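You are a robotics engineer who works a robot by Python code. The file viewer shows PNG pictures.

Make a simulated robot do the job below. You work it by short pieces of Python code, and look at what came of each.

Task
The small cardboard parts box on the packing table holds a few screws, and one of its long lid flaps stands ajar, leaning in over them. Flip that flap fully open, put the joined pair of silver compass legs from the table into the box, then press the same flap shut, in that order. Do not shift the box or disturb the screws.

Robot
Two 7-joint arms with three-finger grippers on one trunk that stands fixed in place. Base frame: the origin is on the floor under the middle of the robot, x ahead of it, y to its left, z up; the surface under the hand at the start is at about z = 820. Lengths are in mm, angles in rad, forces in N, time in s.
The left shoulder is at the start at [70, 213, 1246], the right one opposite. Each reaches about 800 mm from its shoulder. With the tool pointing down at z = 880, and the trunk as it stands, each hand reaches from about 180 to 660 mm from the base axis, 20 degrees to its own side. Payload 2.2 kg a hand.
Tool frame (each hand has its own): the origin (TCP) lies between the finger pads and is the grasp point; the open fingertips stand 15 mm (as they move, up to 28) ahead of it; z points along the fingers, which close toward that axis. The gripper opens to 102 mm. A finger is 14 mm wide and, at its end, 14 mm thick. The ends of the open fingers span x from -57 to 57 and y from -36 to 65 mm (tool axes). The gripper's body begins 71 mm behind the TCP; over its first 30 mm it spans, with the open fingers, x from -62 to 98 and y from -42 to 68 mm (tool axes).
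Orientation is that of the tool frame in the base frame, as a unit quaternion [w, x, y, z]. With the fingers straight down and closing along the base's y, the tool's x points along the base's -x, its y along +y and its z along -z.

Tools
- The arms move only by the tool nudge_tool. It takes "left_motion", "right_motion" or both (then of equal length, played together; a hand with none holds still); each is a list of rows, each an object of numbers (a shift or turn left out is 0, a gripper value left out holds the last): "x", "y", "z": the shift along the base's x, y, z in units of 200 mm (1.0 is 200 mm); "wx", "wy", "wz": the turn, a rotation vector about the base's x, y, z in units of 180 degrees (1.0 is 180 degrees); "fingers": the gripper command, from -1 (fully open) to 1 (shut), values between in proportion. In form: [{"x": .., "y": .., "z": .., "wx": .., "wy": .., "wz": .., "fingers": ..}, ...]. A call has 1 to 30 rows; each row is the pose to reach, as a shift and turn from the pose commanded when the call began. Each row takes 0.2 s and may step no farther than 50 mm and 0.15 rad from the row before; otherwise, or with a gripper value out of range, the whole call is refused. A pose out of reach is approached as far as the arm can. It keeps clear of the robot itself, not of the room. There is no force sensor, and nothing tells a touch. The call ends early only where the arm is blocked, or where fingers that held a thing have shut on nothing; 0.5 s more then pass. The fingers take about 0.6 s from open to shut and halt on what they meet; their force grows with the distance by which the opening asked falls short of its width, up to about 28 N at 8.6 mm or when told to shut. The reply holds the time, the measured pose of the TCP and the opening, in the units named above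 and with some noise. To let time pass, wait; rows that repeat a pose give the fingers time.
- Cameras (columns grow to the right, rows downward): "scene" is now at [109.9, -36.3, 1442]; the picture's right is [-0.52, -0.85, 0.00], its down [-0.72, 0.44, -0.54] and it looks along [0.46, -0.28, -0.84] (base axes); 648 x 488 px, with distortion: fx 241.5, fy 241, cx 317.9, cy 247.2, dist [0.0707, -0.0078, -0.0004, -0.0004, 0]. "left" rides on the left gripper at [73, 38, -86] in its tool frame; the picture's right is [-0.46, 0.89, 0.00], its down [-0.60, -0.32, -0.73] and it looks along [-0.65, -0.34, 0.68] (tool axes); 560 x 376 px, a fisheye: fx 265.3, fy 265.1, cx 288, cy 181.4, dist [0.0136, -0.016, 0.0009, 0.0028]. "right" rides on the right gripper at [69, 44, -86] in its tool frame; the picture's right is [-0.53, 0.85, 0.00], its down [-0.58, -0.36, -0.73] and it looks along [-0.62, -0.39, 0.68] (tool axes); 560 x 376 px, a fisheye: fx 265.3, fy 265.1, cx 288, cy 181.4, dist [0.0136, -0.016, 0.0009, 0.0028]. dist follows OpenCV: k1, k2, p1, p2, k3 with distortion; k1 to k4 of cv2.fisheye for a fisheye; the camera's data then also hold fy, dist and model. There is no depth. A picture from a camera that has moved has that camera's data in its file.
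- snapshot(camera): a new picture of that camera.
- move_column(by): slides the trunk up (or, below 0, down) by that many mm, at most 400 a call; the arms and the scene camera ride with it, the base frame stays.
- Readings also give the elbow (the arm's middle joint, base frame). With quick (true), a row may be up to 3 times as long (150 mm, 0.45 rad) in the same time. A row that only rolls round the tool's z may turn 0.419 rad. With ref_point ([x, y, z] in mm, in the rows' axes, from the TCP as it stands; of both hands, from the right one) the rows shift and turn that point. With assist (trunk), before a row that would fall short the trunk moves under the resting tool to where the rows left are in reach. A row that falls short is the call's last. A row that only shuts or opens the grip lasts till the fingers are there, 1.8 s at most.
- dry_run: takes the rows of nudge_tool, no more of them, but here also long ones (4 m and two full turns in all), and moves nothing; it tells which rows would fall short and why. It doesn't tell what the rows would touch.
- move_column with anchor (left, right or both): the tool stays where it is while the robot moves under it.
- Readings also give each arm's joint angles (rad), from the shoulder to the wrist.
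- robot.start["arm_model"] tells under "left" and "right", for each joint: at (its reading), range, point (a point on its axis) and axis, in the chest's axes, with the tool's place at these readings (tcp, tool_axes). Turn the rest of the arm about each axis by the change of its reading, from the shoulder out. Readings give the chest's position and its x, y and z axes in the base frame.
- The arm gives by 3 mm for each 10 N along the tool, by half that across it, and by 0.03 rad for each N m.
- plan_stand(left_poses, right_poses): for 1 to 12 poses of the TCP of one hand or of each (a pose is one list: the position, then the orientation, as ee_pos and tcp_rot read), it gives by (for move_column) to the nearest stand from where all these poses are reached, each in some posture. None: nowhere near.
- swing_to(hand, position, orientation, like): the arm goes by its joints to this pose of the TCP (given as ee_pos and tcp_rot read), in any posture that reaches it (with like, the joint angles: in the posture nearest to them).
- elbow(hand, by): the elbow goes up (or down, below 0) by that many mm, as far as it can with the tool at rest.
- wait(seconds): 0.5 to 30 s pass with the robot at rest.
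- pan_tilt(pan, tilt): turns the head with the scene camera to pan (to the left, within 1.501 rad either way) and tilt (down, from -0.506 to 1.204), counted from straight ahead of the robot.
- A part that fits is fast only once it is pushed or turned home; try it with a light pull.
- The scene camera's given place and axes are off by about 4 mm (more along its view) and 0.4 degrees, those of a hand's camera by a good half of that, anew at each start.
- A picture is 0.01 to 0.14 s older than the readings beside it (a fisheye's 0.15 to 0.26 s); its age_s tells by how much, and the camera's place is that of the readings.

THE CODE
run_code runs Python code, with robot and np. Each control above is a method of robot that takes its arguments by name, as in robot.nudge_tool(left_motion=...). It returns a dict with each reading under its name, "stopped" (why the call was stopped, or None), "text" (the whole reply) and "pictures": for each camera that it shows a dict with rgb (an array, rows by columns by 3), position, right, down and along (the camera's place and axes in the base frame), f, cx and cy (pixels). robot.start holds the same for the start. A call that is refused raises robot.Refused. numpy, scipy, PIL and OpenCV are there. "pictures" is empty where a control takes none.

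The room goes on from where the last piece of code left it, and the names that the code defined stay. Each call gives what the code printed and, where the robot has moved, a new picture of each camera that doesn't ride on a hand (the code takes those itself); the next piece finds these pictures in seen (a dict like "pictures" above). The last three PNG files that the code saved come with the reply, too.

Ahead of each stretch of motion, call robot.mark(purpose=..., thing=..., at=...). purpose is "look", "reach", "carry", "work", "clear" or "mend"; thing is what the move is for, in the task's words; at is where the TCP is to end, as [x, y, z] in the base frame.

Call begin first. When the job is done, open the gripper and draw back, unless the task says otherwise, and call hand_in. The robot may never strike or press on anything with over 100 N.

Request:
begin()

```text
The code runs in /workdir/runs/start0.
clock: 0.0
left_ee_pos: [477.4, 7.1, 1126.9]
left_tcp_rot: [-0.001, 0.0, 1.0, 0.0]
left_width: 99.9
left_joint angles: [1.775, 0.251, -1.534, 1.487, -1.381, 1.674, -1.892]
left_elbow: [362.5, 261.9, 1308.1]
right_ee_pos: [410.5, -372.2, 1213.1]
right_tcp_rot: [0.0, 0.0, 1.0, 0.0]
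right_width: 99.8
right_joint angles: [2.0, 1.222, -1.496, 1.749, -1.323, 2.011, -2.553]
right_elbow: [185.4, -486.6, 1299.7]
trunk travel left (down, up): [-783.0, 157.0]
chest position: [0.3, -0.3, 1244.8]
chest axes: [[1.0, 0.0, 0.0], [0.0, 1.0, 0.0], [0.0, 0.0, 1.0]]
head pan, tilt: [-0.546, 1.004]
at 0 s; pictures: scene
```

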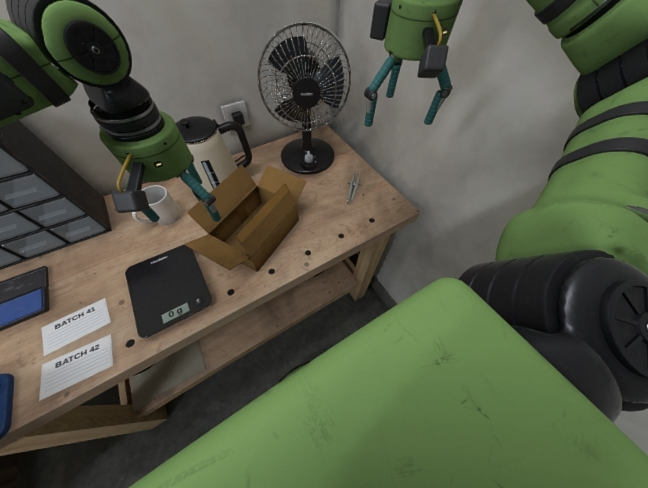

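```python
from PIL import Image
import cv2
print(robot.start.keys())
print(robot.start['arm_model'])
P={}
for c in ['scene','left','right']:
    r=robot.snapshot(camera=c); P[c]=r['pictures'][c]
    print({k:v for k,v in P[c].items() if k!='rgb'})
def save(p,name,box=None,s=2):
    im=Image.fromarray(p['rgb'])
    if box: im=im.crop(box)
    im=im.resize((int(im.width*s),int(im.height*s)),Image.BICUBIC); im.save(name)
save(P['scene'],'scene.png',(170,130,410,300),5)
save(P['left'],'left.png');save(P['right'],'right.png')
```

```text
dict_keys(['stopped', 'text', 'clock', 'left_ee_pos', 'left_tcp_rot', 'left_width', 'left_joint angles', 'left_elbow', 'right_ee_pos', 'right_tcp_rot', 'right_width', 'right_joint angles', 'right_elbow', 'trunk travel left (down, up)', 'chest position', 'chest axes', 'head pan, tilt', 'pictures', 'arm_model'])
{'left': {'at': [1.77448, 0.25098, -1.53397, 1.48667, -1.38056, 1.67342, -1.89211], 'range': [[-1.15192, 2.96706], [-0.40143, 2.56563], [-2.56563, 2.56563], [0.03491, 2.51327], [-2.86234, 2.86234], [-2.00713, 2.00713], [-3.00197, 3.00197]], 'point': [[70.0, 146.2, 0.0], [70.0, 213.3, 0.0], [155.8, 235.7, 17.7], [362.9, 260.4, 61.6], [417.5, 185.7, 76.1], [477.0, 7.1, 95.5], [477.0, 7.1, 40.5]], 'axis': [[0.0, -1.0, 0.0], [-0.2023, 0.0, 0.9793], [-0.9486, -0.2484, -0.196], [0.2112, -0.0357, -0.9768], [-0.3145, 0.9437, -0.1025], [0.9487, 0.3162, 0.0], [0.0, 0.0001, 1.0]], 'slides': [False, False, False, False, False, False, False], 'tcp': [477.0, 7.1, -118.0], 'tool_axes': [[-1.0, -0.0004, 0.0], [-0.0004, 1.0, -0.0001], [0.0, -0.0001, -1.0]]}, 'right': {'at': [2.0005, 1.22243, -1.49645, 1.74934, -1.32383, 2.00992, -2.55359], 'range': [[-1.15192, 2.96706], [-0.40143, 2.56563], [-2.56563, 2.56563], [0.03491, 2.51327], [-2.86234, 2.86234],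 [-2.00713, 2.00713], [-3.00197, 3.00197]], 'point': [[70.0, -146.2, 0.0], [70.0, -213.3, 0.0], [98.1, -298.3, 12.9], [187.2, -487.0, 56.0], [267.2, -467.1, 100.3], [409.8, -372.1, 180.8], [409.8, -372.1, 125.8]], 'axis': [[0.0, -1.0, 0.0], [0.4165, 0.0, -0.9091], [0.3103, -0.94, 0.1421], [-0.4788, -0.0254, 0.8775], [0.7531, 0.5019, 0.4254], [-0.5546, 0.8321, 0.0001], [0.0001, 0.0002, -1.0]], 'slides': [False, False, False, False, False, False, False], 'tcp': [409.8, -372.1, -32.7], 'tool_axes': [[-1.0, 0.0, -0.0001], [0.0, 1.0, 0.0002], [0.0001, 0.0002, -1.0]]}}
{'position': array([ 109.9,  -36.3, 1442. ]), 'right': array([-0.5188, -0.8549,  0.    ]), 'down': array([-0.7214,  0.4378, -0.5366]), 'along': array([ 0.4587, -0.2784, -0.8438]), 'f': 241.5, 'cx': 317.9, 'cy': 247.2, 'fy': 241.0, 'dist': array([ 0.0707, -0.0078, -0.0004, -0.0004,  0.    ]), 'model': 'radial', 'age_s': 0.024}
{'position': array([ 403.6,   44.7, 1211.7]), 'right': array([4.650e-01, 8.853e-01, 1.000e-04]), 'down': array([ 0.6038, -0.3173,  0.7312]), 'along': array([ 0.6474, -0.34  , -0.6822]), 'f': 265.3, 'cx': 288.0, 'cy': 181.4, 'fy': 265.1, 'dist': array([ 0.0136, -0.016 ,  0.0009,  0.0028]), 'model': 'fisheye', 'age_s': 0.192}
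{'position': array([ 340.1, -328.5, 1299.3]), 'right': array([5.341e-01, 8.454e-01, 6.000e-04]), 'down': array([ 0.5767, -0.3648,  0.731 ]), 'along': array([ 0.6182, -0.3902, -0.6824]), 'f': 265.3, 'cx': 288.0, 'cy': 181.4, 'fy': 265.1, 'dist': array([ 0.0136, -0.016 ,  0.0009,  0.0028]), 'model': 'fisheye', 'age_s': 0.185}
at 0 s; pictures: scene.png, left.png, right.png
```

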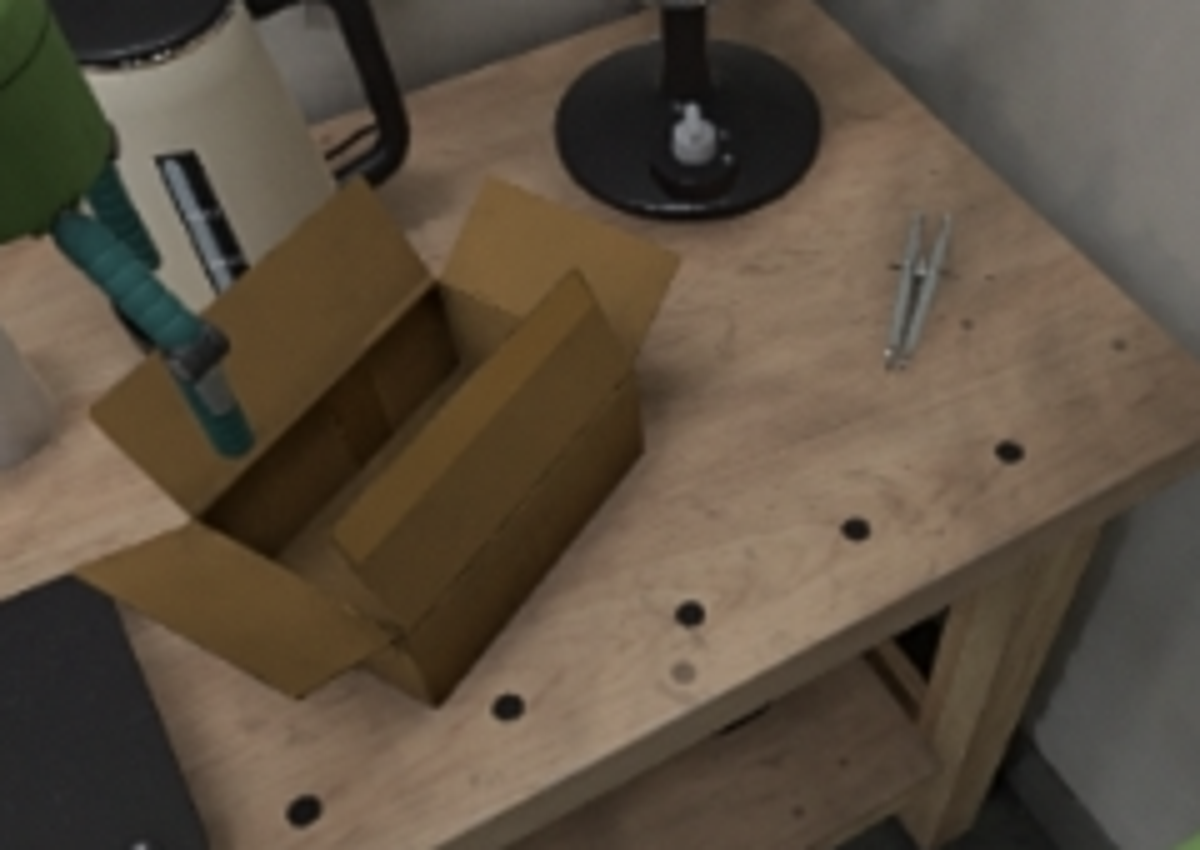

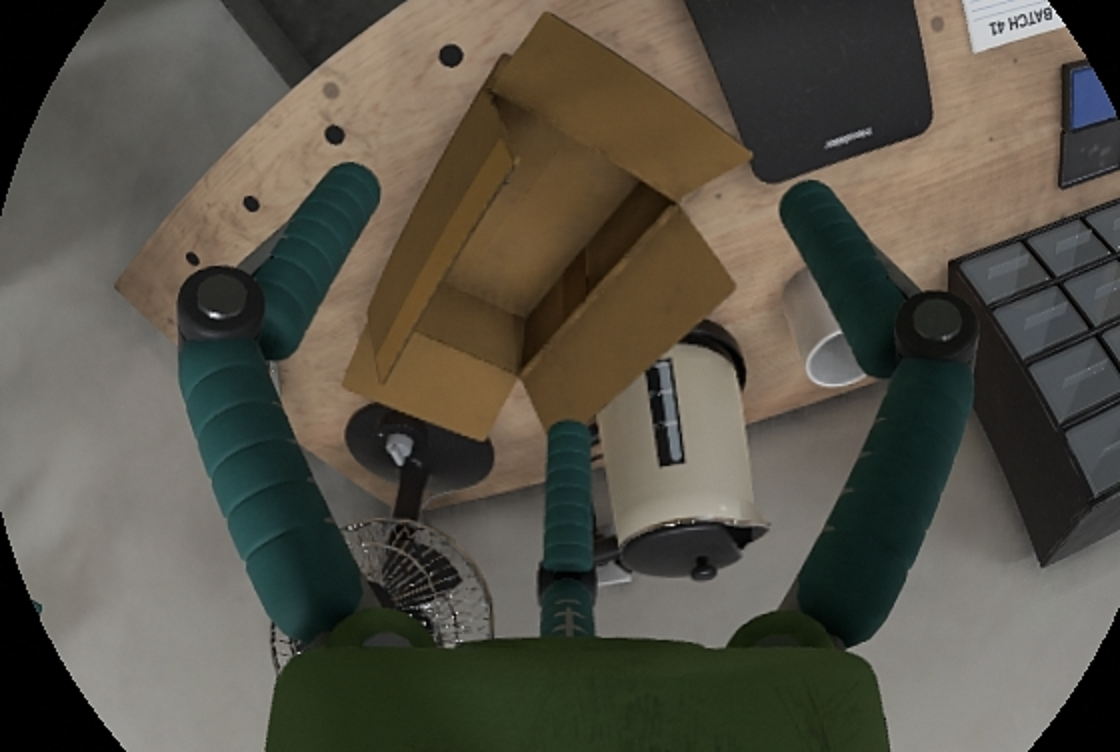

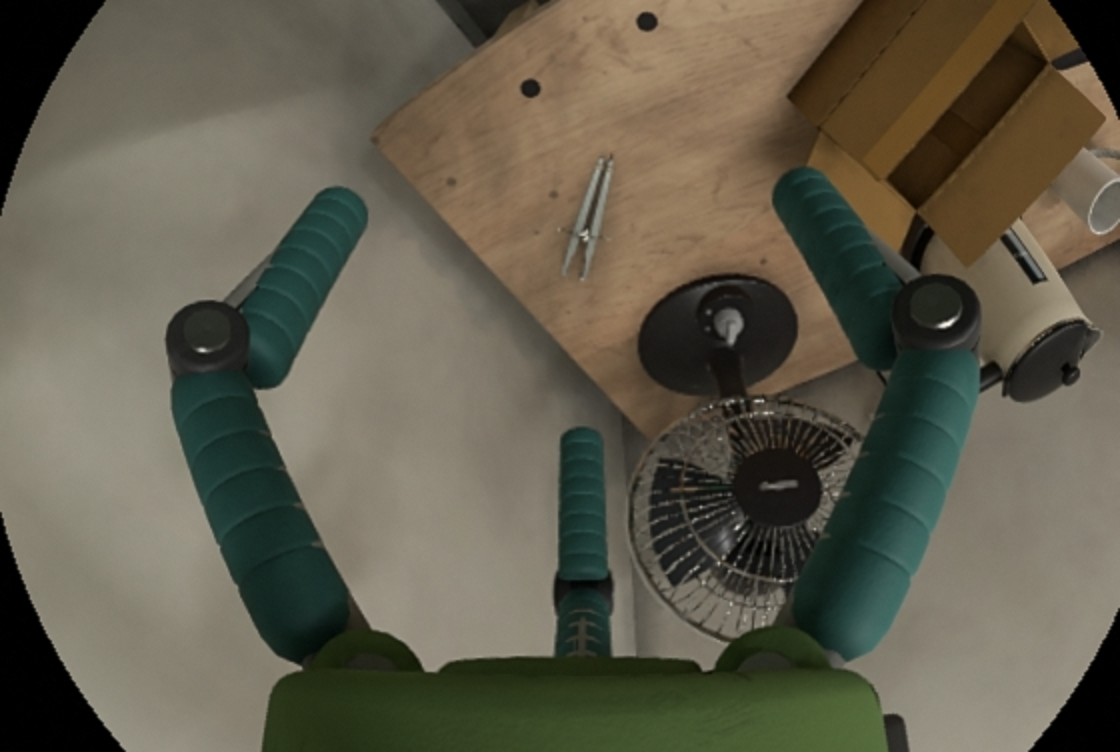

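```python
from scipy.spatial.transform import Rotation as Rot
from PIL import ImageDraw
def KD(p): return np.array([[p['f'],0,p['cx']],[0,p['fy'],p['cy']],[0,0,1.]]),np.array(p['dist'],float)
def Rc(p):
    R=np.array([p['right'],p['down'],p['along']],float).T
    u,s,vt=np.linalg.svd(R); return u@vt
def ray(p,uv):
    K,D=KD(p); a=np.array(uv,float).reshape(1,1,2)
    if p['model']=='fisheye':
        x=(uv[0]-K[0,2])/K[0,0]; y=(uv[1]-K[1,2])/K[1,1]; td=np.hypot(x,y); t=td
        for i in range(20): t=td/(1+D[0]*t**2+D[1]*t**4+D[2]*t**6+D[3]*t**8)
        d=np.array([np.sin(t)*x/td,np.sin(t)*y/td,np.cos(t)])
    else:
        n=cv2.undistortPoints(a,K,D).ravel(); d=np.array([n[0],n[1],1.])
    d=Rc(p)@d; return np.array(p['position'],float),d/np.linalg.norm(d)
def proj(p,X):
    K,D=KD(p); X=np.atleast_2d(np.array(X,float)); c=(X-p['position'])@Rc(p)
    if p['model']=='fisheye':
        r=np.hypot(c[:,0],c[:,1]); t=np.arctan2(r,c[:,2]); td=t*(1+D[0]*t**2+D[1]*t**4+D[2]*t**6+D[3]*t**8)
        return np.c_[K[0,2]+K[0,0]*td*c[:,0]/r,K[1,2]+K[1,1]*td*c[:,1]/r]
    return cv2.projectPoints(c,np.zeros(3),np.zeros(3),K,D)[0].reshape(-1,2)
def onz(p,uv,z):
    o,d=ray(p,uv); return o+d*(z-o[2])/d[2]
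def tri(*obs):
    A=np.zeros((3,3));b=np.zeros(3); rs=[ray(p,uv) for p,uv in obs]
    for o,d in rs:
        M=np.eye(3)-np.outer(d,d);A+=M;b+=M@o
    X=np.linalg.solve(A,b)
    return X.round(1),[round(float(np.linalg.norm(np.cross(X-o,d))),1) for o,d in rs]
def crop(p,name,box,s=4,grid=20,gain=1.0,pts=None,lines=None):
    a=np.clip(255*(p['rgb']/255.)**(1/gain),0,255).astype(np.uint8)
    im=Image.fromarray(a).crop(box); im=im.resize((im.width*s,im.height*s),Image.BICUBIC); d=ImageDraw.Draw(im)
    f=lambda u,v:((u+.5-box[0])*s,(v+.5-box[1])*s)
    if grid:
        for u in range(-(-box[0]//grid)*grid,box[2],grid):
            x=f(u,0)[0]; d.line([x,0,x,8],fill='yellow'); d.text((x+2,8),str(u),fill='yellow')
            for v in range(-(-box[1]//grid)*grid,box[3],grid):
                y=f(u,v)[1]; d.ellipse([x-1,y-1,x+1,y+1],fill='cyan')
        for v in range(-(-box[1]//grid)*grid,box[3],grid):
            y=f(0,v)[1]; d.line([0,y,8,y],fill='yellow'); d.text((10,y-4),str(v),fill='yellow')
    if pts is not None:
        for u,v in proj(p,pts):
            x,y=f(u,v); d.ellipse([x-4,y-4,x+4,y+4],outline='red')
    if lines is not None:
        for A,B in lines:
            q=proj(p,np.linspace(A,B,12)); d.line([f(u,v) for u,v in q],fill='red')
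    im.save(name)
crop(P['left'],'left.png',(160,0,390,230),5,gain=1.4)
crop(P['right'],'right.png',(370,0,560,150),6,gain=1.4)
crop(P['scene'],'scene.png',(180,155,320,280),8,grid=10,gain=1.4)
```

```text
at 0 s; pictures: left.png, right.png, scene.png
```

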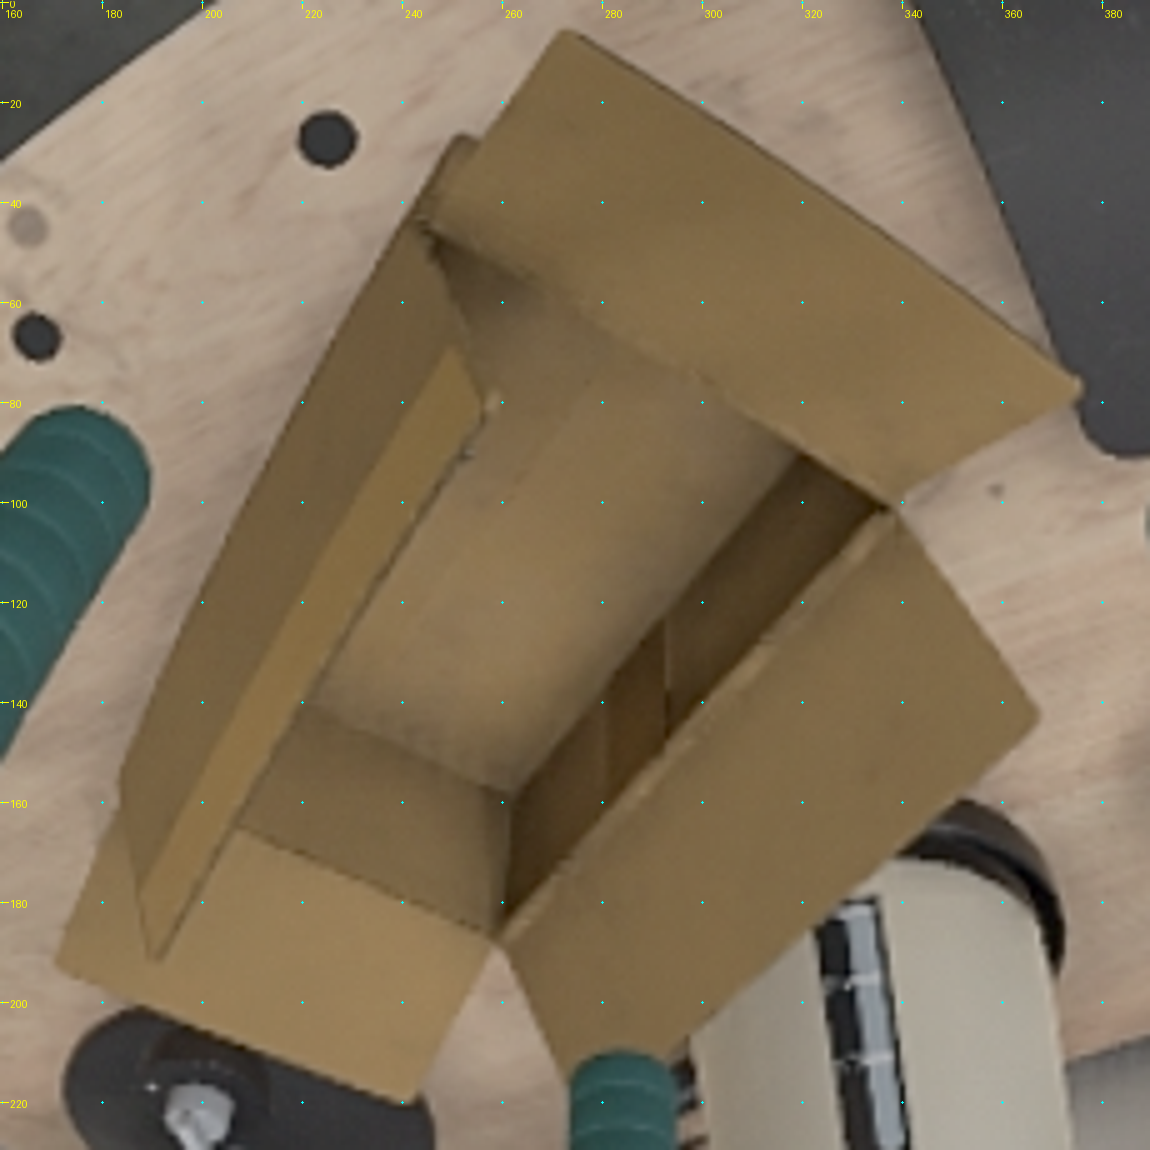

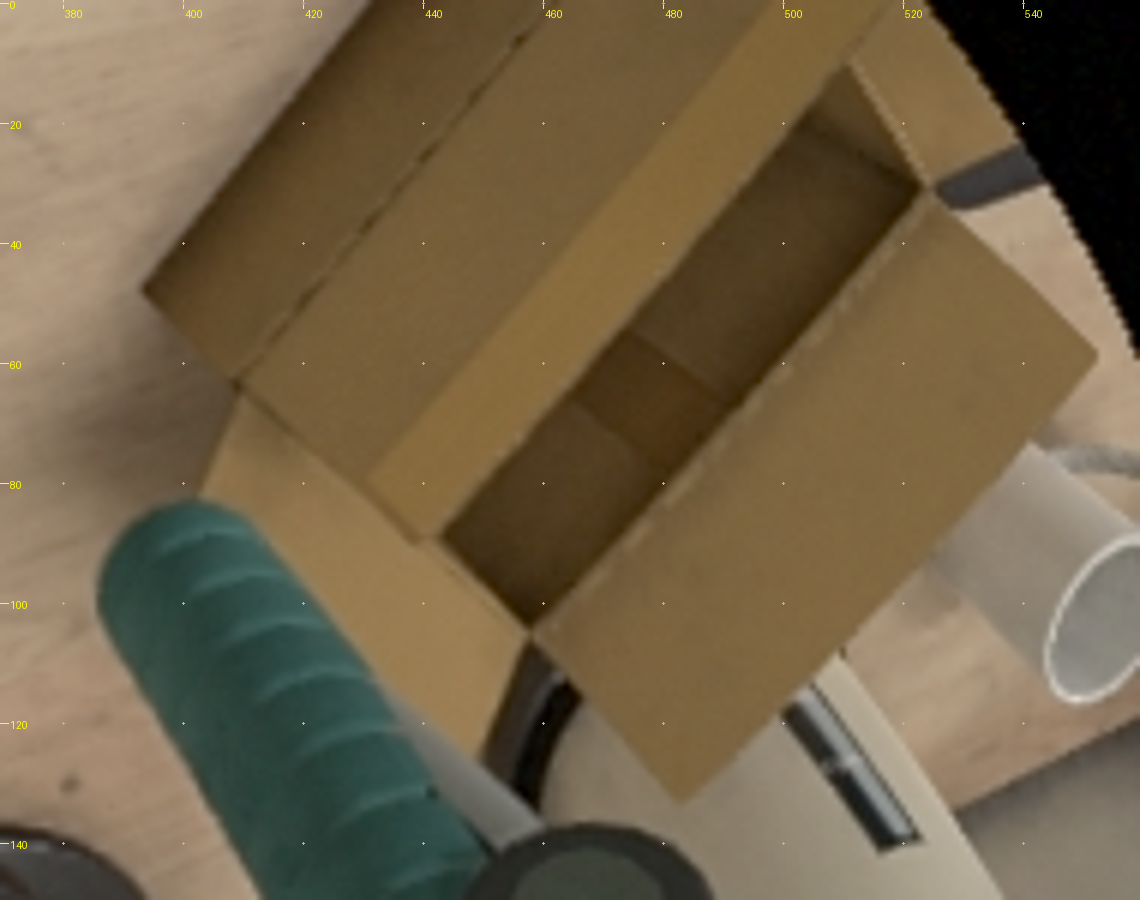

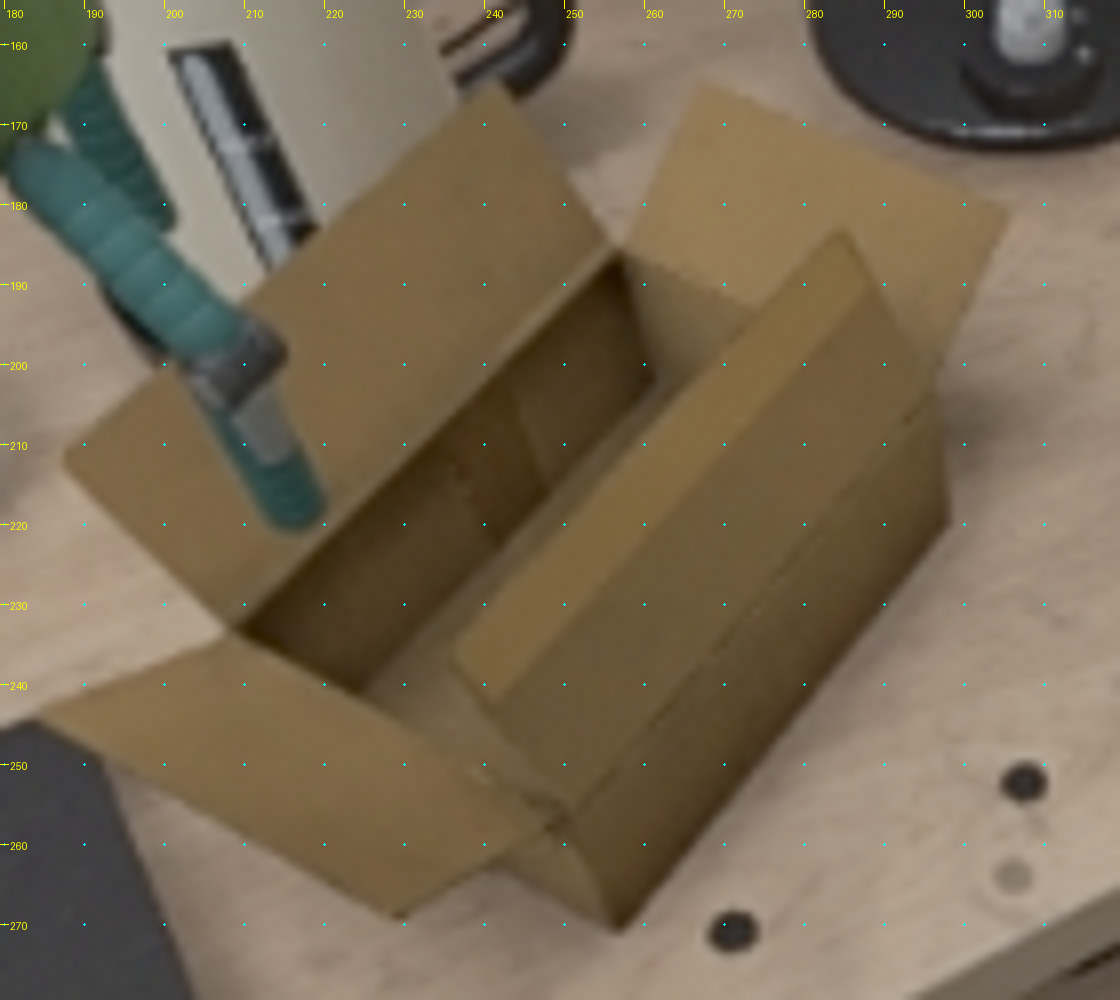

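```python
S,L,R_=P['scene'],P['left'],P['right']
pts={
'A':[(S,(250,257)),(L,(243,43.5))],
'B':[(S,(296.3,204)),(L,(183.5,156)),(R_,(409,63.5))],
'C':[(S,(256.7,186)),(L,(259,188)),(R_,(458,105))],
'D':[(S,(208.5,233)),(L,(338,101)),(R_,(524,31))],
'E':[(S,(236,236.5)),(L,(256.5,82))],
'F':[(S,(285,183)),(L,(191,192)),(R_,(439.5,90))],
'A0':[(S,(257,271)),(L,(251,26.5))],
'B0':[(S,(298.3,219.5)),(R_,(393,47.5))],
'farL':[(S,(187.3,211.7)),(L,(367.5,142.5)),(R_,(552.5,58.5))],
'farR':[(S,(241.7,164.5)),(R_,(483,133.5))],
'rflapN':[(S,(305.6,181)),(L,(170.5,192.7))],
'rflapF':[(S,(267.5,164.7)),(L,(242,220.5))],
'lflapN':[(S,(229.5,269.3)),(L,(273,5.5))],
'lflapF':[(S,(184,243.5)),(L,(376,77))],
'hole1':[(S,(271.2,270.8)),(L,(225,27.5))],
'hole2':[(S,(307.4,252)),(L,(167,67))],
'Cfloor':[(S,(261.3,201.5)),(L,(261.5,158))],
}
X={}
for k,v in pts.items():
    X[k],e=tri(*v); print(k,X[k],e)
crop(R_,'right.png',(260,60,330,150),10,grid=10,gain=1.0)
crop(S,'scene.png',(330,160,380,215),16,grid=10,gain=1.0)
```

```text
A [463.5 -47.4 906.3] [2.9, 2.9]
B [ 567.6 -237.2  899.6] [2.5, 2.4, 0.7]
C [ 691.7 -165.6  903. ] [3.7, 3.3, 0.7]
D [589.3  18.8 905.7] [4.8, 4.3, 1.0]
E [494.6 -40.3 964.7] [2.6, 2.6]
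F [ 592.2 -219.8  967.6] [4.8, 3.9, 1.6]
A0 [462.  -47.3 828.8] [3.8, 3.8]
B0 [ 562.6 -238.8  832.6] [1.6, 1.6]
farL [622.   35.8 968.4] [5.3, 4.7, 0.8]
farR [ 717.3 -149.6  974.4] [1.4, 1.4]
rflapN [ 604.2 -293.7  931.5] [3.7, 3.7]
rflapF [ 737.3 -230.5  924.8] [3.3, 3.3]
lflapN [437.1   7.7 936.8] [4.0, 4.0]
lflapF [549.4  72.2 951.9] [3.5, 3.5]
hole1 [444.2 -81.7 823.8] [4.1, 4.1]
hole2 [ 444.7 -201.   822.3] [4.7, 4.7]
Cfloor [ 690.8 -165.6  829.9] [6.9, 6.9]
at 0 s; pictures: right.png, scene.png
```

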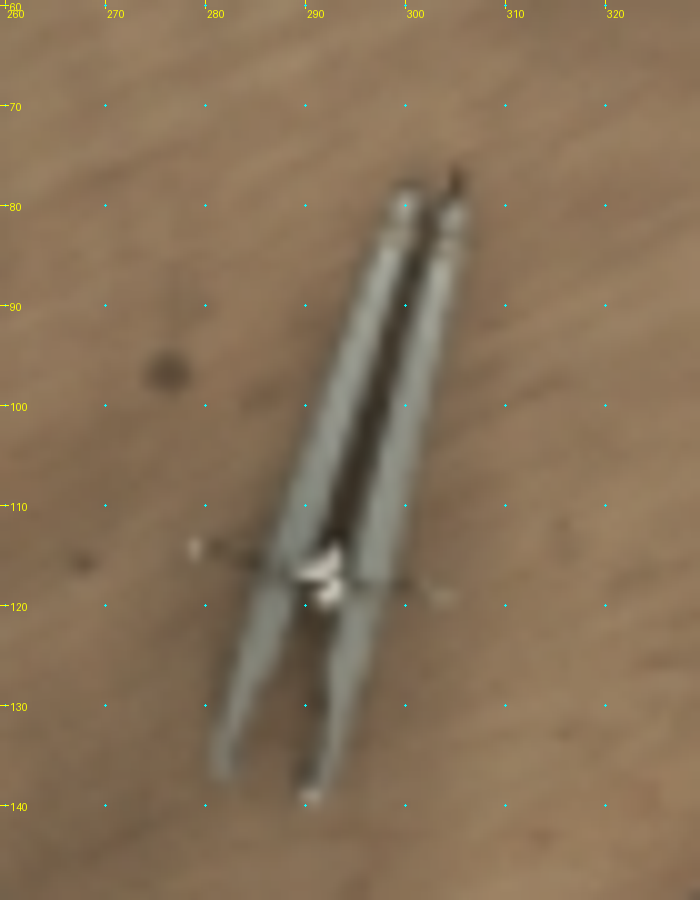

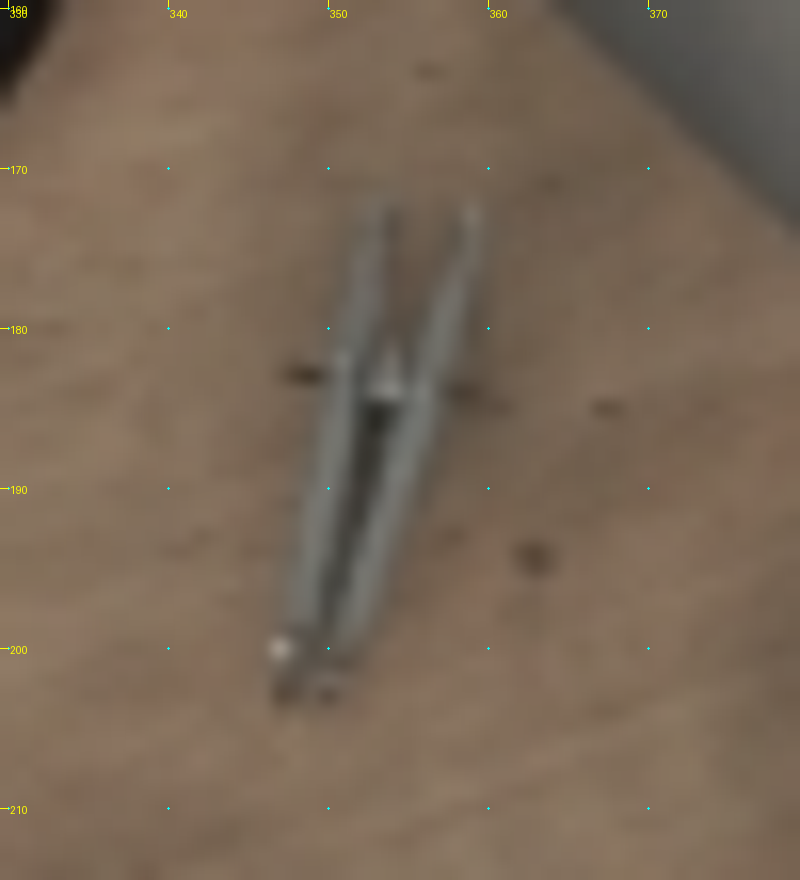

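```python
crop(S,'scene.png',(210,120,430,310),5,grid=20)
crop(R_,'right.png',(170,0,420,230),5,grid=20)
crop(L,'left.png',(40,0,260,260),4,grid=20)
```

```text
at 0 s; pictures: scene.png, right.png, left.png
```

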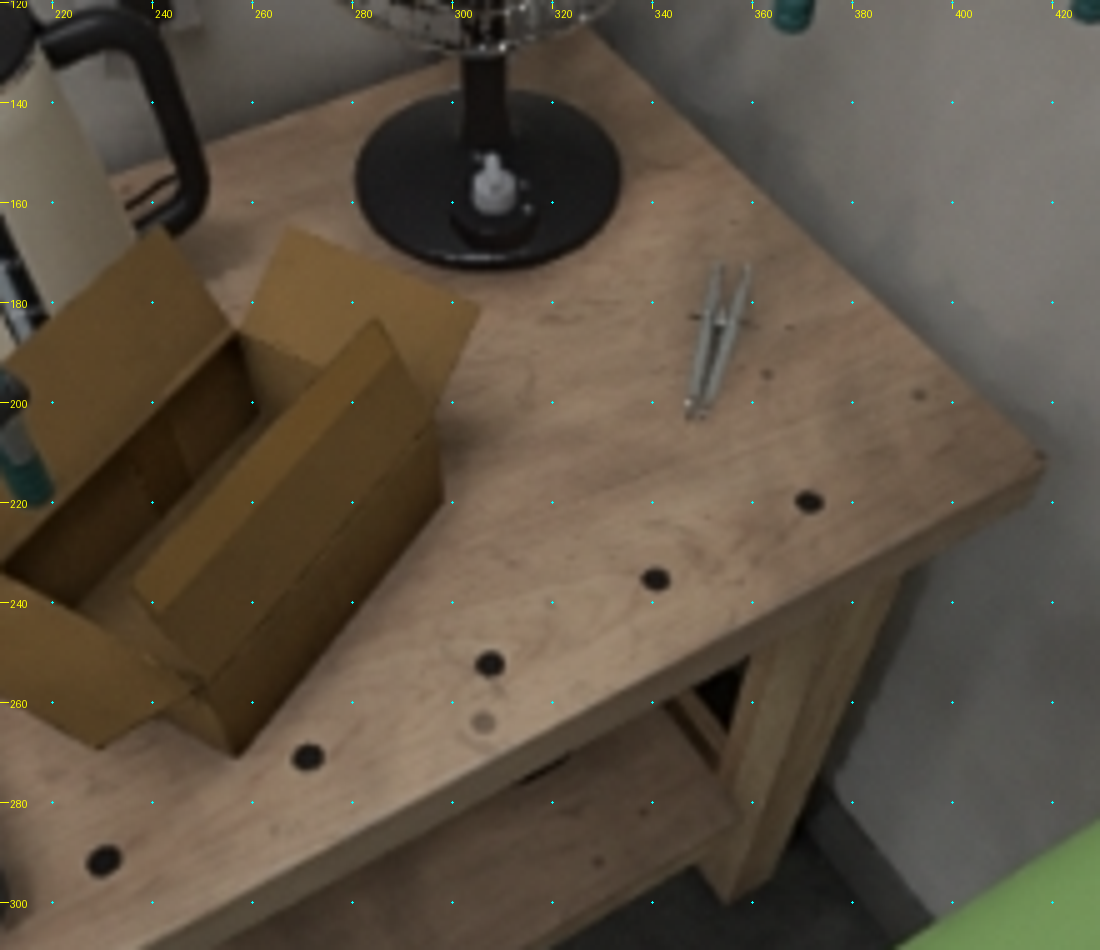

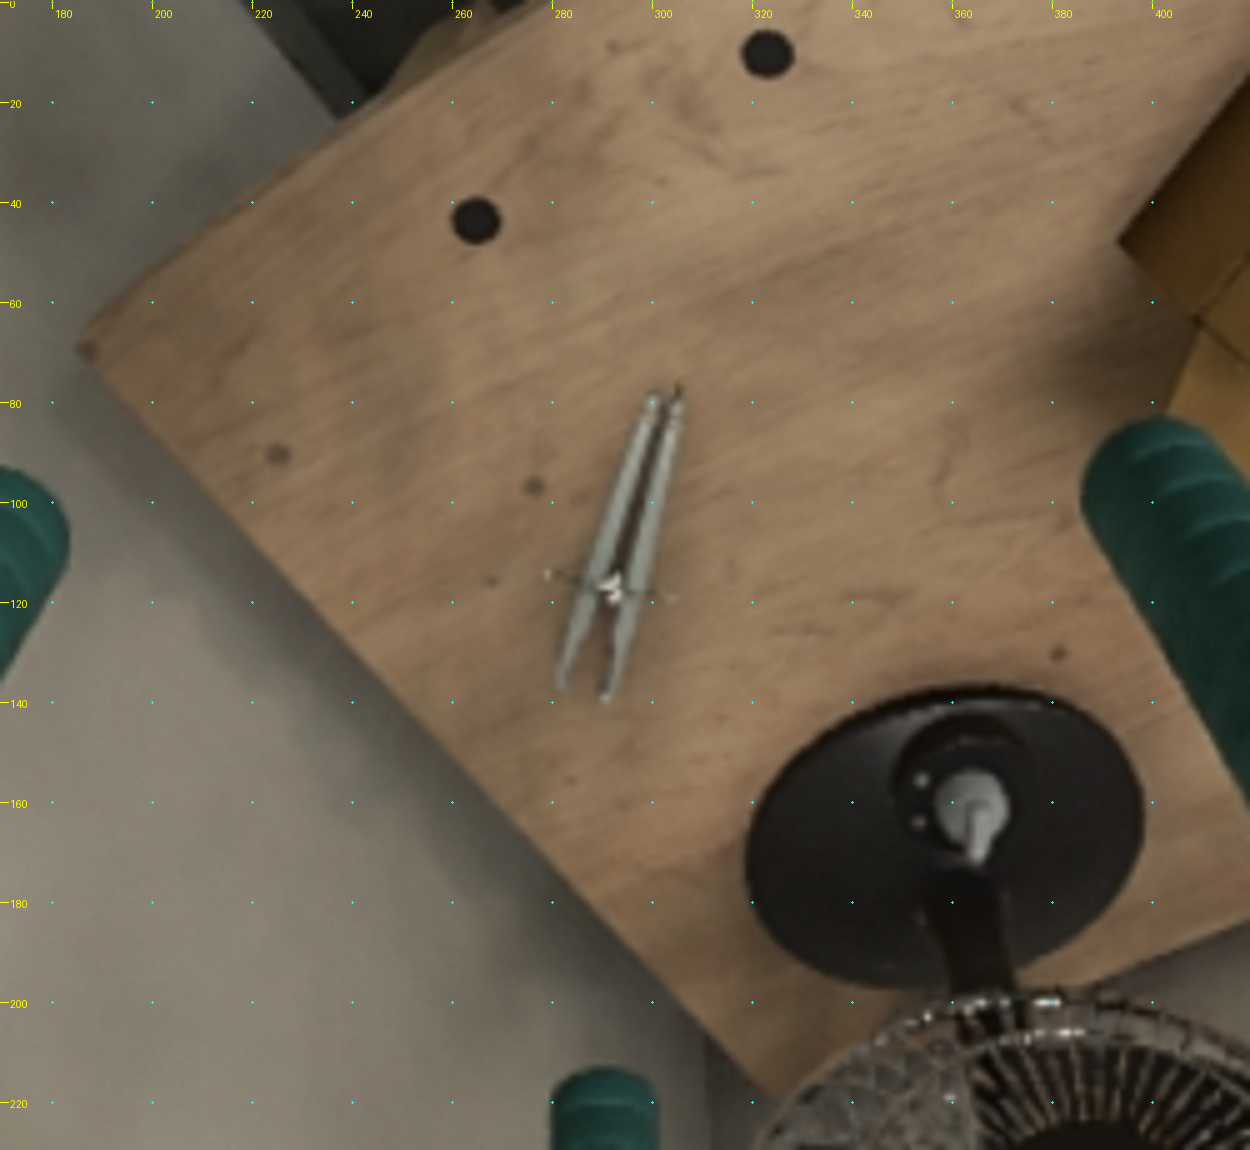

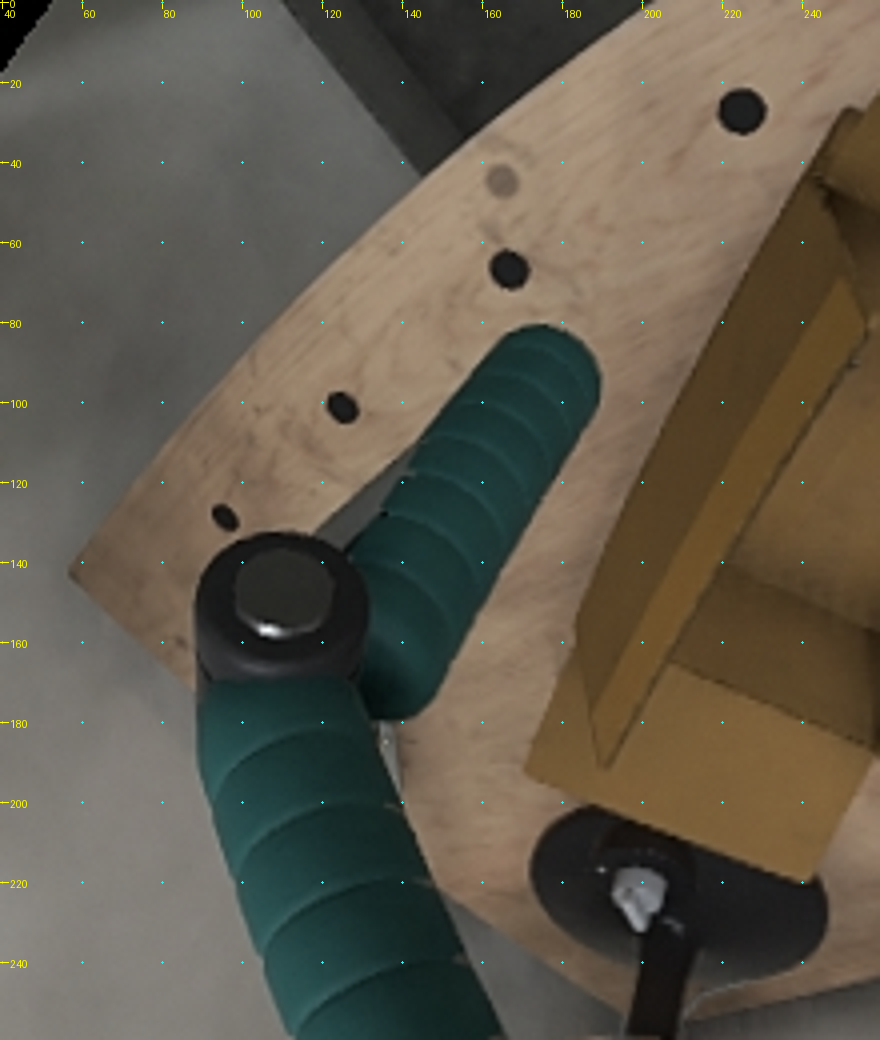

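```python
from scipy.optimize import least_squares
S['cam']='scene';L['cam']='left';R_['cam']='right'
pts.update({
'hole3':[(S,(340.7,235.3)),(L,(125.2,101.2)),(R_,(323,10.3))],
'hole4':[(S,(371.4,219.8)),(L,(95.7,128.7)),(R_,(264.8,43.6))],
'knot1':[(S,(306.1,264)),(L,(165,44.7))],
'knot2':[(S,(393.4,198.5)),(L,(84.3,160)),(R_,(225.1,90.3))],
'knot3':[(S,(362.9,194.3)),(R_,(276.3,96.7))],
'knot4':[(S,(367.4,185)),(R_,(267.7,115.8))],
'knot5':[(S,(356.2,163.9)),(R_,(283.7,155.6))],
'c_wheel':[(S,(353.6,183.3)),(R_,(292,117))],
'c_tip1':[(S,(359,172.5)),(R_,(281.5,137.5))],
'c_tip2':[(S,(353.3,172.3)),(R_,(290.5,139.5))],
'c_near1':[(S,(350,202.3)),(R_,(300.2,79))],
'c_near2':[(S,(347.2,203)),(R_,(305,77))],
})
def adj(p,c):
    q=dict(p); R=Rc(p); R2=R@Rot.from_rotvec(c[3:6]).as_matrix()
    q['position']=np.array(p['position'])+R@c[:3]; q['right'],q['down'],q['along']=R2.T; return q
cams=['scene','left','right']
def bundle(pts,zs=3.0):
    keys=list(pts); X0=np.array([tri(*pts[k])[0] for k in keys])
    def res(v):
        C=dict(zip(cams,v[:18].reshape(3,6))); zt=v[18]; XX=v[19:].reshape(-1,3); r=[]; cache={}
        for k,x in zip(keys,XX):
            flat=k.startswith(('hole','knot'))
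            for p,uv in pts[k]:
                if id(p) not in cache: cache[id(p)]=adj(p,C[p['cam']])
                r+=list((proj(cache[id(p)],x)[0]-uv)/(0.3 if flat else 0.7))
            if flat: r.append((x[2]-zt)/0.3)
        for c in cams:
            s=1 if c=='scene' else .6
            r+=list(C[c][:3]/(np.array([2.5,2.5,4])*s))+list(C[c][3:]/(np.radians(.3)*s))
        r.append((zt-820)/zs)
        return np.array(r)
    o=least_squares(res,np.r_[np.zeros(18),820,X0.ravel()],x_scale='jac',loss='soft_l1')
    v=o.x; print('cost',o.cost,'zt',v[18]); C=dict(zip(cams,v[:18].reshape(3,6)))
    for c in cams: print(c,C[c][:3].round(1),np.degrees(C[c][3:]).round(2))
    return C,dict(zip(keys,v[19:].reshape(-1,3))),v[18]
CC,X,zt=bundle(pts,5)
for k in X: print(k,X[k].round(1),[np.linalg.norm(proj(adj(p,CC[p['cam']]),X[k])[0]-uv).round(1) for p,uv in pts[k]])
```

```text
cost 9.60283655230808 zt 818.9233248500695
scene [-0.5  1.6 -3.6] [-0.3  -0.01 -0.03]
left [-0.5  0.9 -0. ] [-0.23 -0.02 -0.16]
right [ 0.3 -0.4  1.1] [ 0.06 -0.    0.06]
A [463.7 -47.4 904. ] [np.float64(0.7), np.float64(0.3)]
B [ 567.3 -236.8  900.5] [np.float64(1.1), np.float64(0.3), np.float64(0.1)]
C [ 691.3 -165.1  902.9] [np.float64(0.4), np.float64(0.1), np.float64(0.1)]
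D [590.7  20.5 902.5] [np.float64(0.5), np.float64(0.2), np.float64(0.2)]
E [494.1 -39.8 964.8] [np.float64(0.8), np.float64(0.2)]
F [ 592.  -218.7  967.4] [np.float64(0.8), np.float64(0.2), np.float64(0.2)]
A0 [462.6 -47.3 823.3] [np.float64(0.2), np.float64(0.1)]
B0 [ 565.8 -237.5  822.7] [np.float64(0.1), np.float64(0.1)]
farL [623.6  37.9 965.2] [np.float64(0.9), np.float64(0.4), np.float64(0.1)]
farR [ 722.1 -147.4  967.9] [np.float64(0.0), np.float64(0.0)]
rflapN [ 601.3 -290.6  934.2] [np.float64(0.1), np.float64(0.0)]
rflapF [ 729.  -225.2  931.2] [np.float64(0.2), np.float64(0.1)]
lflapN [437.5   8.7 931.4] [np.float64(0.3), np.float64(0.1)]
lflapF [556.7  75.5 939.6] [np.float64(0.1), np.float64(0.1)]
hole1 [444.3 -82.  818.9] [np.float64(0.1), np.float64(0.1)]
hole2 [ 444.3 -201.8  818.9] [np.float64(0.2), np.float64(0.1)]
Cfloor [ 685.6 -162.5  832.2] [np.float64(1.3), np.float64(0.4)]
hole3 [ 443.7 -321.9  818.9] [np.float64(0.2), np.float64(0.1), np.float64(0.1)]
hole4 [ 443.3 -442.5  818.9] [np.float64(0.2), np.float64(0.2), np.float64(0.1)]
knot1 [ 411.6 -178.5  818.9] [np.float64(0.1), np.float64(0.1)]
knot2 [ 478.4 -565.2  818.9] [np.float64(0.0), np.float64(0.1), np.float64(0.1)]
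knot3 [ 549.5 -487.9  818.9] [np.float64(0.1), np.float64(0.0)]
knot4 [ 578.2 -529.2  818.9] [np.float64(0.0), np.float64(0.0)]
knot5 [ 691.9 -562.1  818.9] [np.float64(0.1), np.float64(0.1)]
c_wheel [ 602.5 -483.7  830.1] [np.float64(0.0), np.float64(0.0)]
c_tip1 [ 633.8 -530.1  834. ] [np.float64(0.1), np.float64(0.1)]
c_tip2 [ 655.3 -520.5  824.1] [np.float64(0.1), np.float64(0.1)]
c_near1 [ 539.7 -425.8  822.2] [np.float64(0.2), np.float64(0.1)]
c_near2 [ 540.5 -415.4  823.4] [np.float64(0.4), np.float64(0.2)]
at 0 s; pictures: none, as the robot has not moved
```

```python
def cam(p,name=None):
    name=name or p['cam']; q=adj(p,CC[name]); q['raw']=p; p['cam']=name; q['cam']=name; return q
S0,L0,R0=cam(S),cam(L),cam(R_)
u=(X['B']-X['A']+X['C']-X['D']+X['F']-X['E']+X['B0']-X['A0']); u[2]=0; u/=np.linalg.norm(u); n=np.array([-u[1],u[0],0]); ez=np.array([0,0,1.])
H=(X['A']+X['B'])/2
print(u,n,H,np.degrees(np.arctan2(u[1],u[0])))
def tob(x): d=np.array(x)-H; return np.array([d@u,d@n,d[2]])
def frb(a,b,c): return H+a*u+b*n+c*ez
for k in list(X)[:14]: print(k,tob(X[k]).round(1))
print('fan cap',tri((S0,(306,93)),(R0,(389,243))))
print('fan knob',tri((S0,(308,156)),(R0,(364,162))))
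def Rdown(yaw): return Rot.from_euler('z',yaw,degrees=True)*Rot.from_quat([0,1,0,0])
def wq(R): q=R.as_quat(); return [float(q[3]),float(q[0]),float(q[1]),float(q[2])]
def Rq(q): return Rot.from_quat([q[1],q[2],q[3],q[0]])
yawB=np.degrees(np.arctan2(u[1],u[0]))
poses=[list(frb(0,55,72))+wq(Rdown(yawB)),list(frb(0,-55,28))+wq(Rdown(yawB)),[573,-462,847]+wq(Rdown(-45)),list(frb(0,75,-52))+wq(Rdown(yawB)),list(frb(0,75,110))+wq(Rdown(yawB))]
poses=[[float(a) for a in p] for p in poses]
print(robot.plan_stand(right_poses=poses)['text'])
st=robot.start
def row(p0,Ra,p,Rb,f=None):
    d=(np.array(p)-p0)/200; w=(Rb*Ra.inv()).as_rotvec()/np.pi
    r=dict(x=float(d[0]),y=float(d[1]),z=float(d[2]),wx=float(w[0]),wy=float(w[1]),wz=float(w[2]))
    if f is not None: r['fingers']=float(f)
    return r
p0=np.array(st['right_ee_pos']);Ra=Rq(st['right_tcp_rot'])
print(robot.dry_run(right_motion=[row(p0,Ra,p,Rdown(yawB)) for p in [frb(0,55,120),frb(0,55,72),frb(0,10,80),frb(0,-55,28)]])['text'])
```

```text
[ 0.47826134 -0.87821756  0.        ] [0.87821756 0.47826134 0.        ] [ 515.52641694 -142.09417055  902.25421969] -61.42809112888946
A [-108.    -0.2    1.7]
B [108.    0.2  -1.7]
C [104.3 143.3   0.7]
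D [-106.8  143.8    0.2]
E [-100.    30.1   62.5]
F [103.8  30.5  65.2]
A0 [-108.6   -1.2  -79. ]
B0 [107.9  -1.5 -79.5]
farL [-106.4  181.    62.9]
farR [103.5 178.9  65.6]
rflapN [171.4   4.3  31.9]
rflapF [175.1 147.7  29. ]
lflapN [-169.8    3.6   29.2]
lflapF [-171.4  140.2   37.4]
fan cap (array([ 751.4, -386. , 1087.8]), [0.2, 0.2])
fan knob (array([ 768.5, -394.2,  869.2]), [1.6, 1.6])
by: None
every row is in reach
at 0 s; pictures: scene
```

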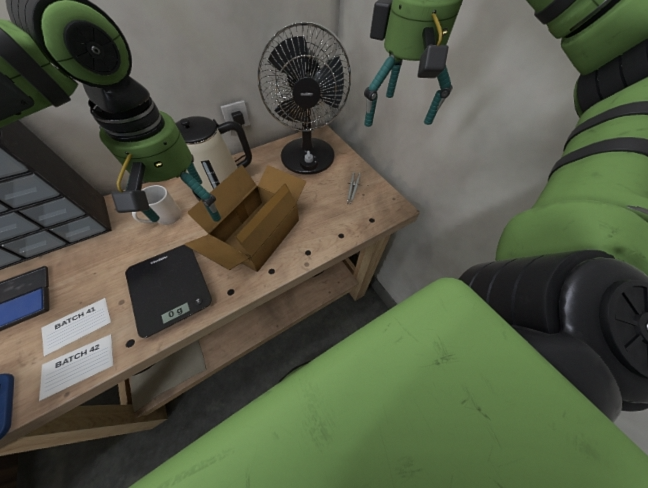

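```python
for p in poses: print(np.round(p[:3]),robot.plan_stand(right_poses=[p])['text'])
am=robot.start['arm_model']['right']
def fk(q,am=am,allp=False):
    R=np.eye(3); t=np.zeros(3); out=[]
    for i in range(7):
        a=np.array(am['axis'][i]); a/=np.linalg.norm(a); p=np.array(am['point'][i]); out.append(R@p+t)
        Ri=Rot.from_rotvec(a*(q[i]-am['at'][i])).as_matrix(); t=t+R@(p-Ri@p); R=R@Ri
    r=(R@np.array(am['tcp'])+t,R@np.array(am['tool_axes']).T)
    return r+(np.array(out),) if allp else r
for q4 in [0.035,0.2,0.4,0.5,0.6,0.8,1.0]:
    q=list(am['at']);q[3]=q4; o=fk(q,allp=True)[2]; print(q4,np.linalg.norm(o[5]-o[1]))
ca=np.array([.7071,-.7071,0]); cn=np.array([.7071,.7071,0])
for pos in ([573,-457,847],[585,-468,847],[596,-478,847]):
  for t in [0,3,6,9,12]:
    Rt=Rot.from_rotvec(-cn*np.radians(t))*Rdown(-45)
    print(pos,t,Rt.as_matrix()[:,2].round(2),robot.plan_stand(right_poses=[[float(a) for a in pos]+wq(Rt)])['text'])
```

```text
[ 564. -116.  974.] by: 0.0
[ 467. -168.  930.] by: 0.0
[ 573. -462.  847.] by: None
[ 581. -106.  850.] by: -200.0
[ 581. -106. 1012.] by: 0.0
0.035 580.9031271961014
0.2 582.8286615045813
0.4 579.8565135797506
0.5 576.1971365569474
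0.6 571.0999340334608
0.8 556.6468532862052
1.0 536.6424661331787
[573, -457, 847] 0 [ 0.  0. -1.] by: None
[573, -457, 847] 3 [ 0.04 -0.04 -1.  ] by: -200.0
[573, -457, 847] 6 [ 0.07 -0.07 -0.99] by: -200.0
[573, -457, 847] 9 [ 0.11 -0.11 -0.99] by: -200.0
[573, -457, 847] 12 [ 0.15 -0.15 -0.98] by: -200.0
[585, -468, 847] 0 [ 0.  0. -1.] by: None
[585, -468, 847] 3 [ 0.04 -0.04 -1.  ] by: None
[585, -468, 847] 6 [ 0.07 -0.07 -0.99] by: -200.0
[585, -468, 847] 9 [ 0.11 -0.11 -0.99] by: -200.0
[585, -468, 847] 12 [ 0.15 -0.15 -0.98] by: -200.0
[596, -478, 847] 0 [ 0.  0. -1.] by: None
[596, -478, 847] 3 [ 0.04 -0.04 -1.  ] by: None
[596, -478, 847] 6 [ 0.07 -0.07 -0.99] by: None
[596, -478, 847] 9 [ 0.11 -0.11 -0.99] by: None
[596, -478, 847] 12 [ 0.15 -0.15 -0.98] by: -200.0
at 0 s; pictures: scene
```

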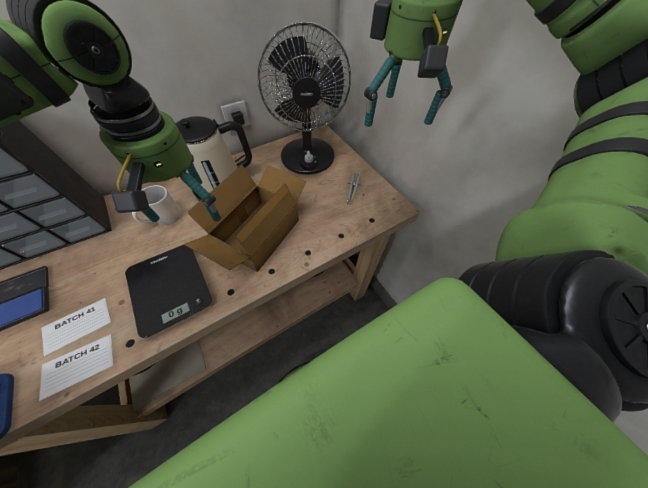

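```python
for pos in ([565,-449,847],[573,-457,847],[580,-464,847],[585,-468,847],[596,-478,847]):
  for dz in [130,180]:
   for t in [0,3]:
    Rt=Rot.from_rotvec(-cn*np.radians(t))*Rdown(-45)
    p=np.array(pos)+[0,0,dz]; w=p-213.5*Rt.as_matrix()[:,2]
    print(pos,dz,t,round(np.linalg.norm(w-[70.3,-213.6,1245.5])),robot.dry_run(right_motion=[row(p0,Ra,p,Rt)])['text'][:200])
```

```text
[565, -449, 847] 130 0 551 every row is in reach
[565, -449, 847] 130 3 540 every row is in reach
[565, -449, 847] 180 0 548 every row is in reach
[565, -449, 847] 180 3 537 every row is in reach
[573, -457, 847] 130 0 561 every row is in reach
[573, -457, 847] 130 3 551 every row is in reach
[573, -457, 847] 180 0 559 every row is in reach
[573, -457, 847] 180 3 548 every row is in reach
[580, -464, 847] 130 0 571 every row is in reach
[580, -464, 847] 130 3 560 every row is in reach
[580, -464, 847] 180 0 568 every row is in reach
[580, -464, 847] 180 3 557 every row is in reach
[585, -468, 847] 130 0 577 every row is in reach
[585, -468, 847] 130 3 566 every row is in reach
[585, -468, 847] 180 0 574 every row is in reach
[585, -468, 847] 180 3 564 every row is in reach
[596, -478, 847] 130 0 591 right hand would fall short: row 1 (row 1: the arm is stretched; short by 10.0 mm and 0.017 rad; no clear posture reaches the last pose from here; it does with the tool turned by [-0.192, -0.192, 0.0]
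[596, -478, 847] 130 3 580 every row is in reach
[596, -478, 847] 180 0 588 right hand would fall short: row 1 (row 1: the arm is stretched; short by 5.0 mm and 0.017 rad; no clear posture reaches the last pose from here; it does with the tool turned by [0.0, -0.262, 0.0] rad
[596, -478, 847] 180 3 578 every row is in reach
at 0 s; pictures: scene
```

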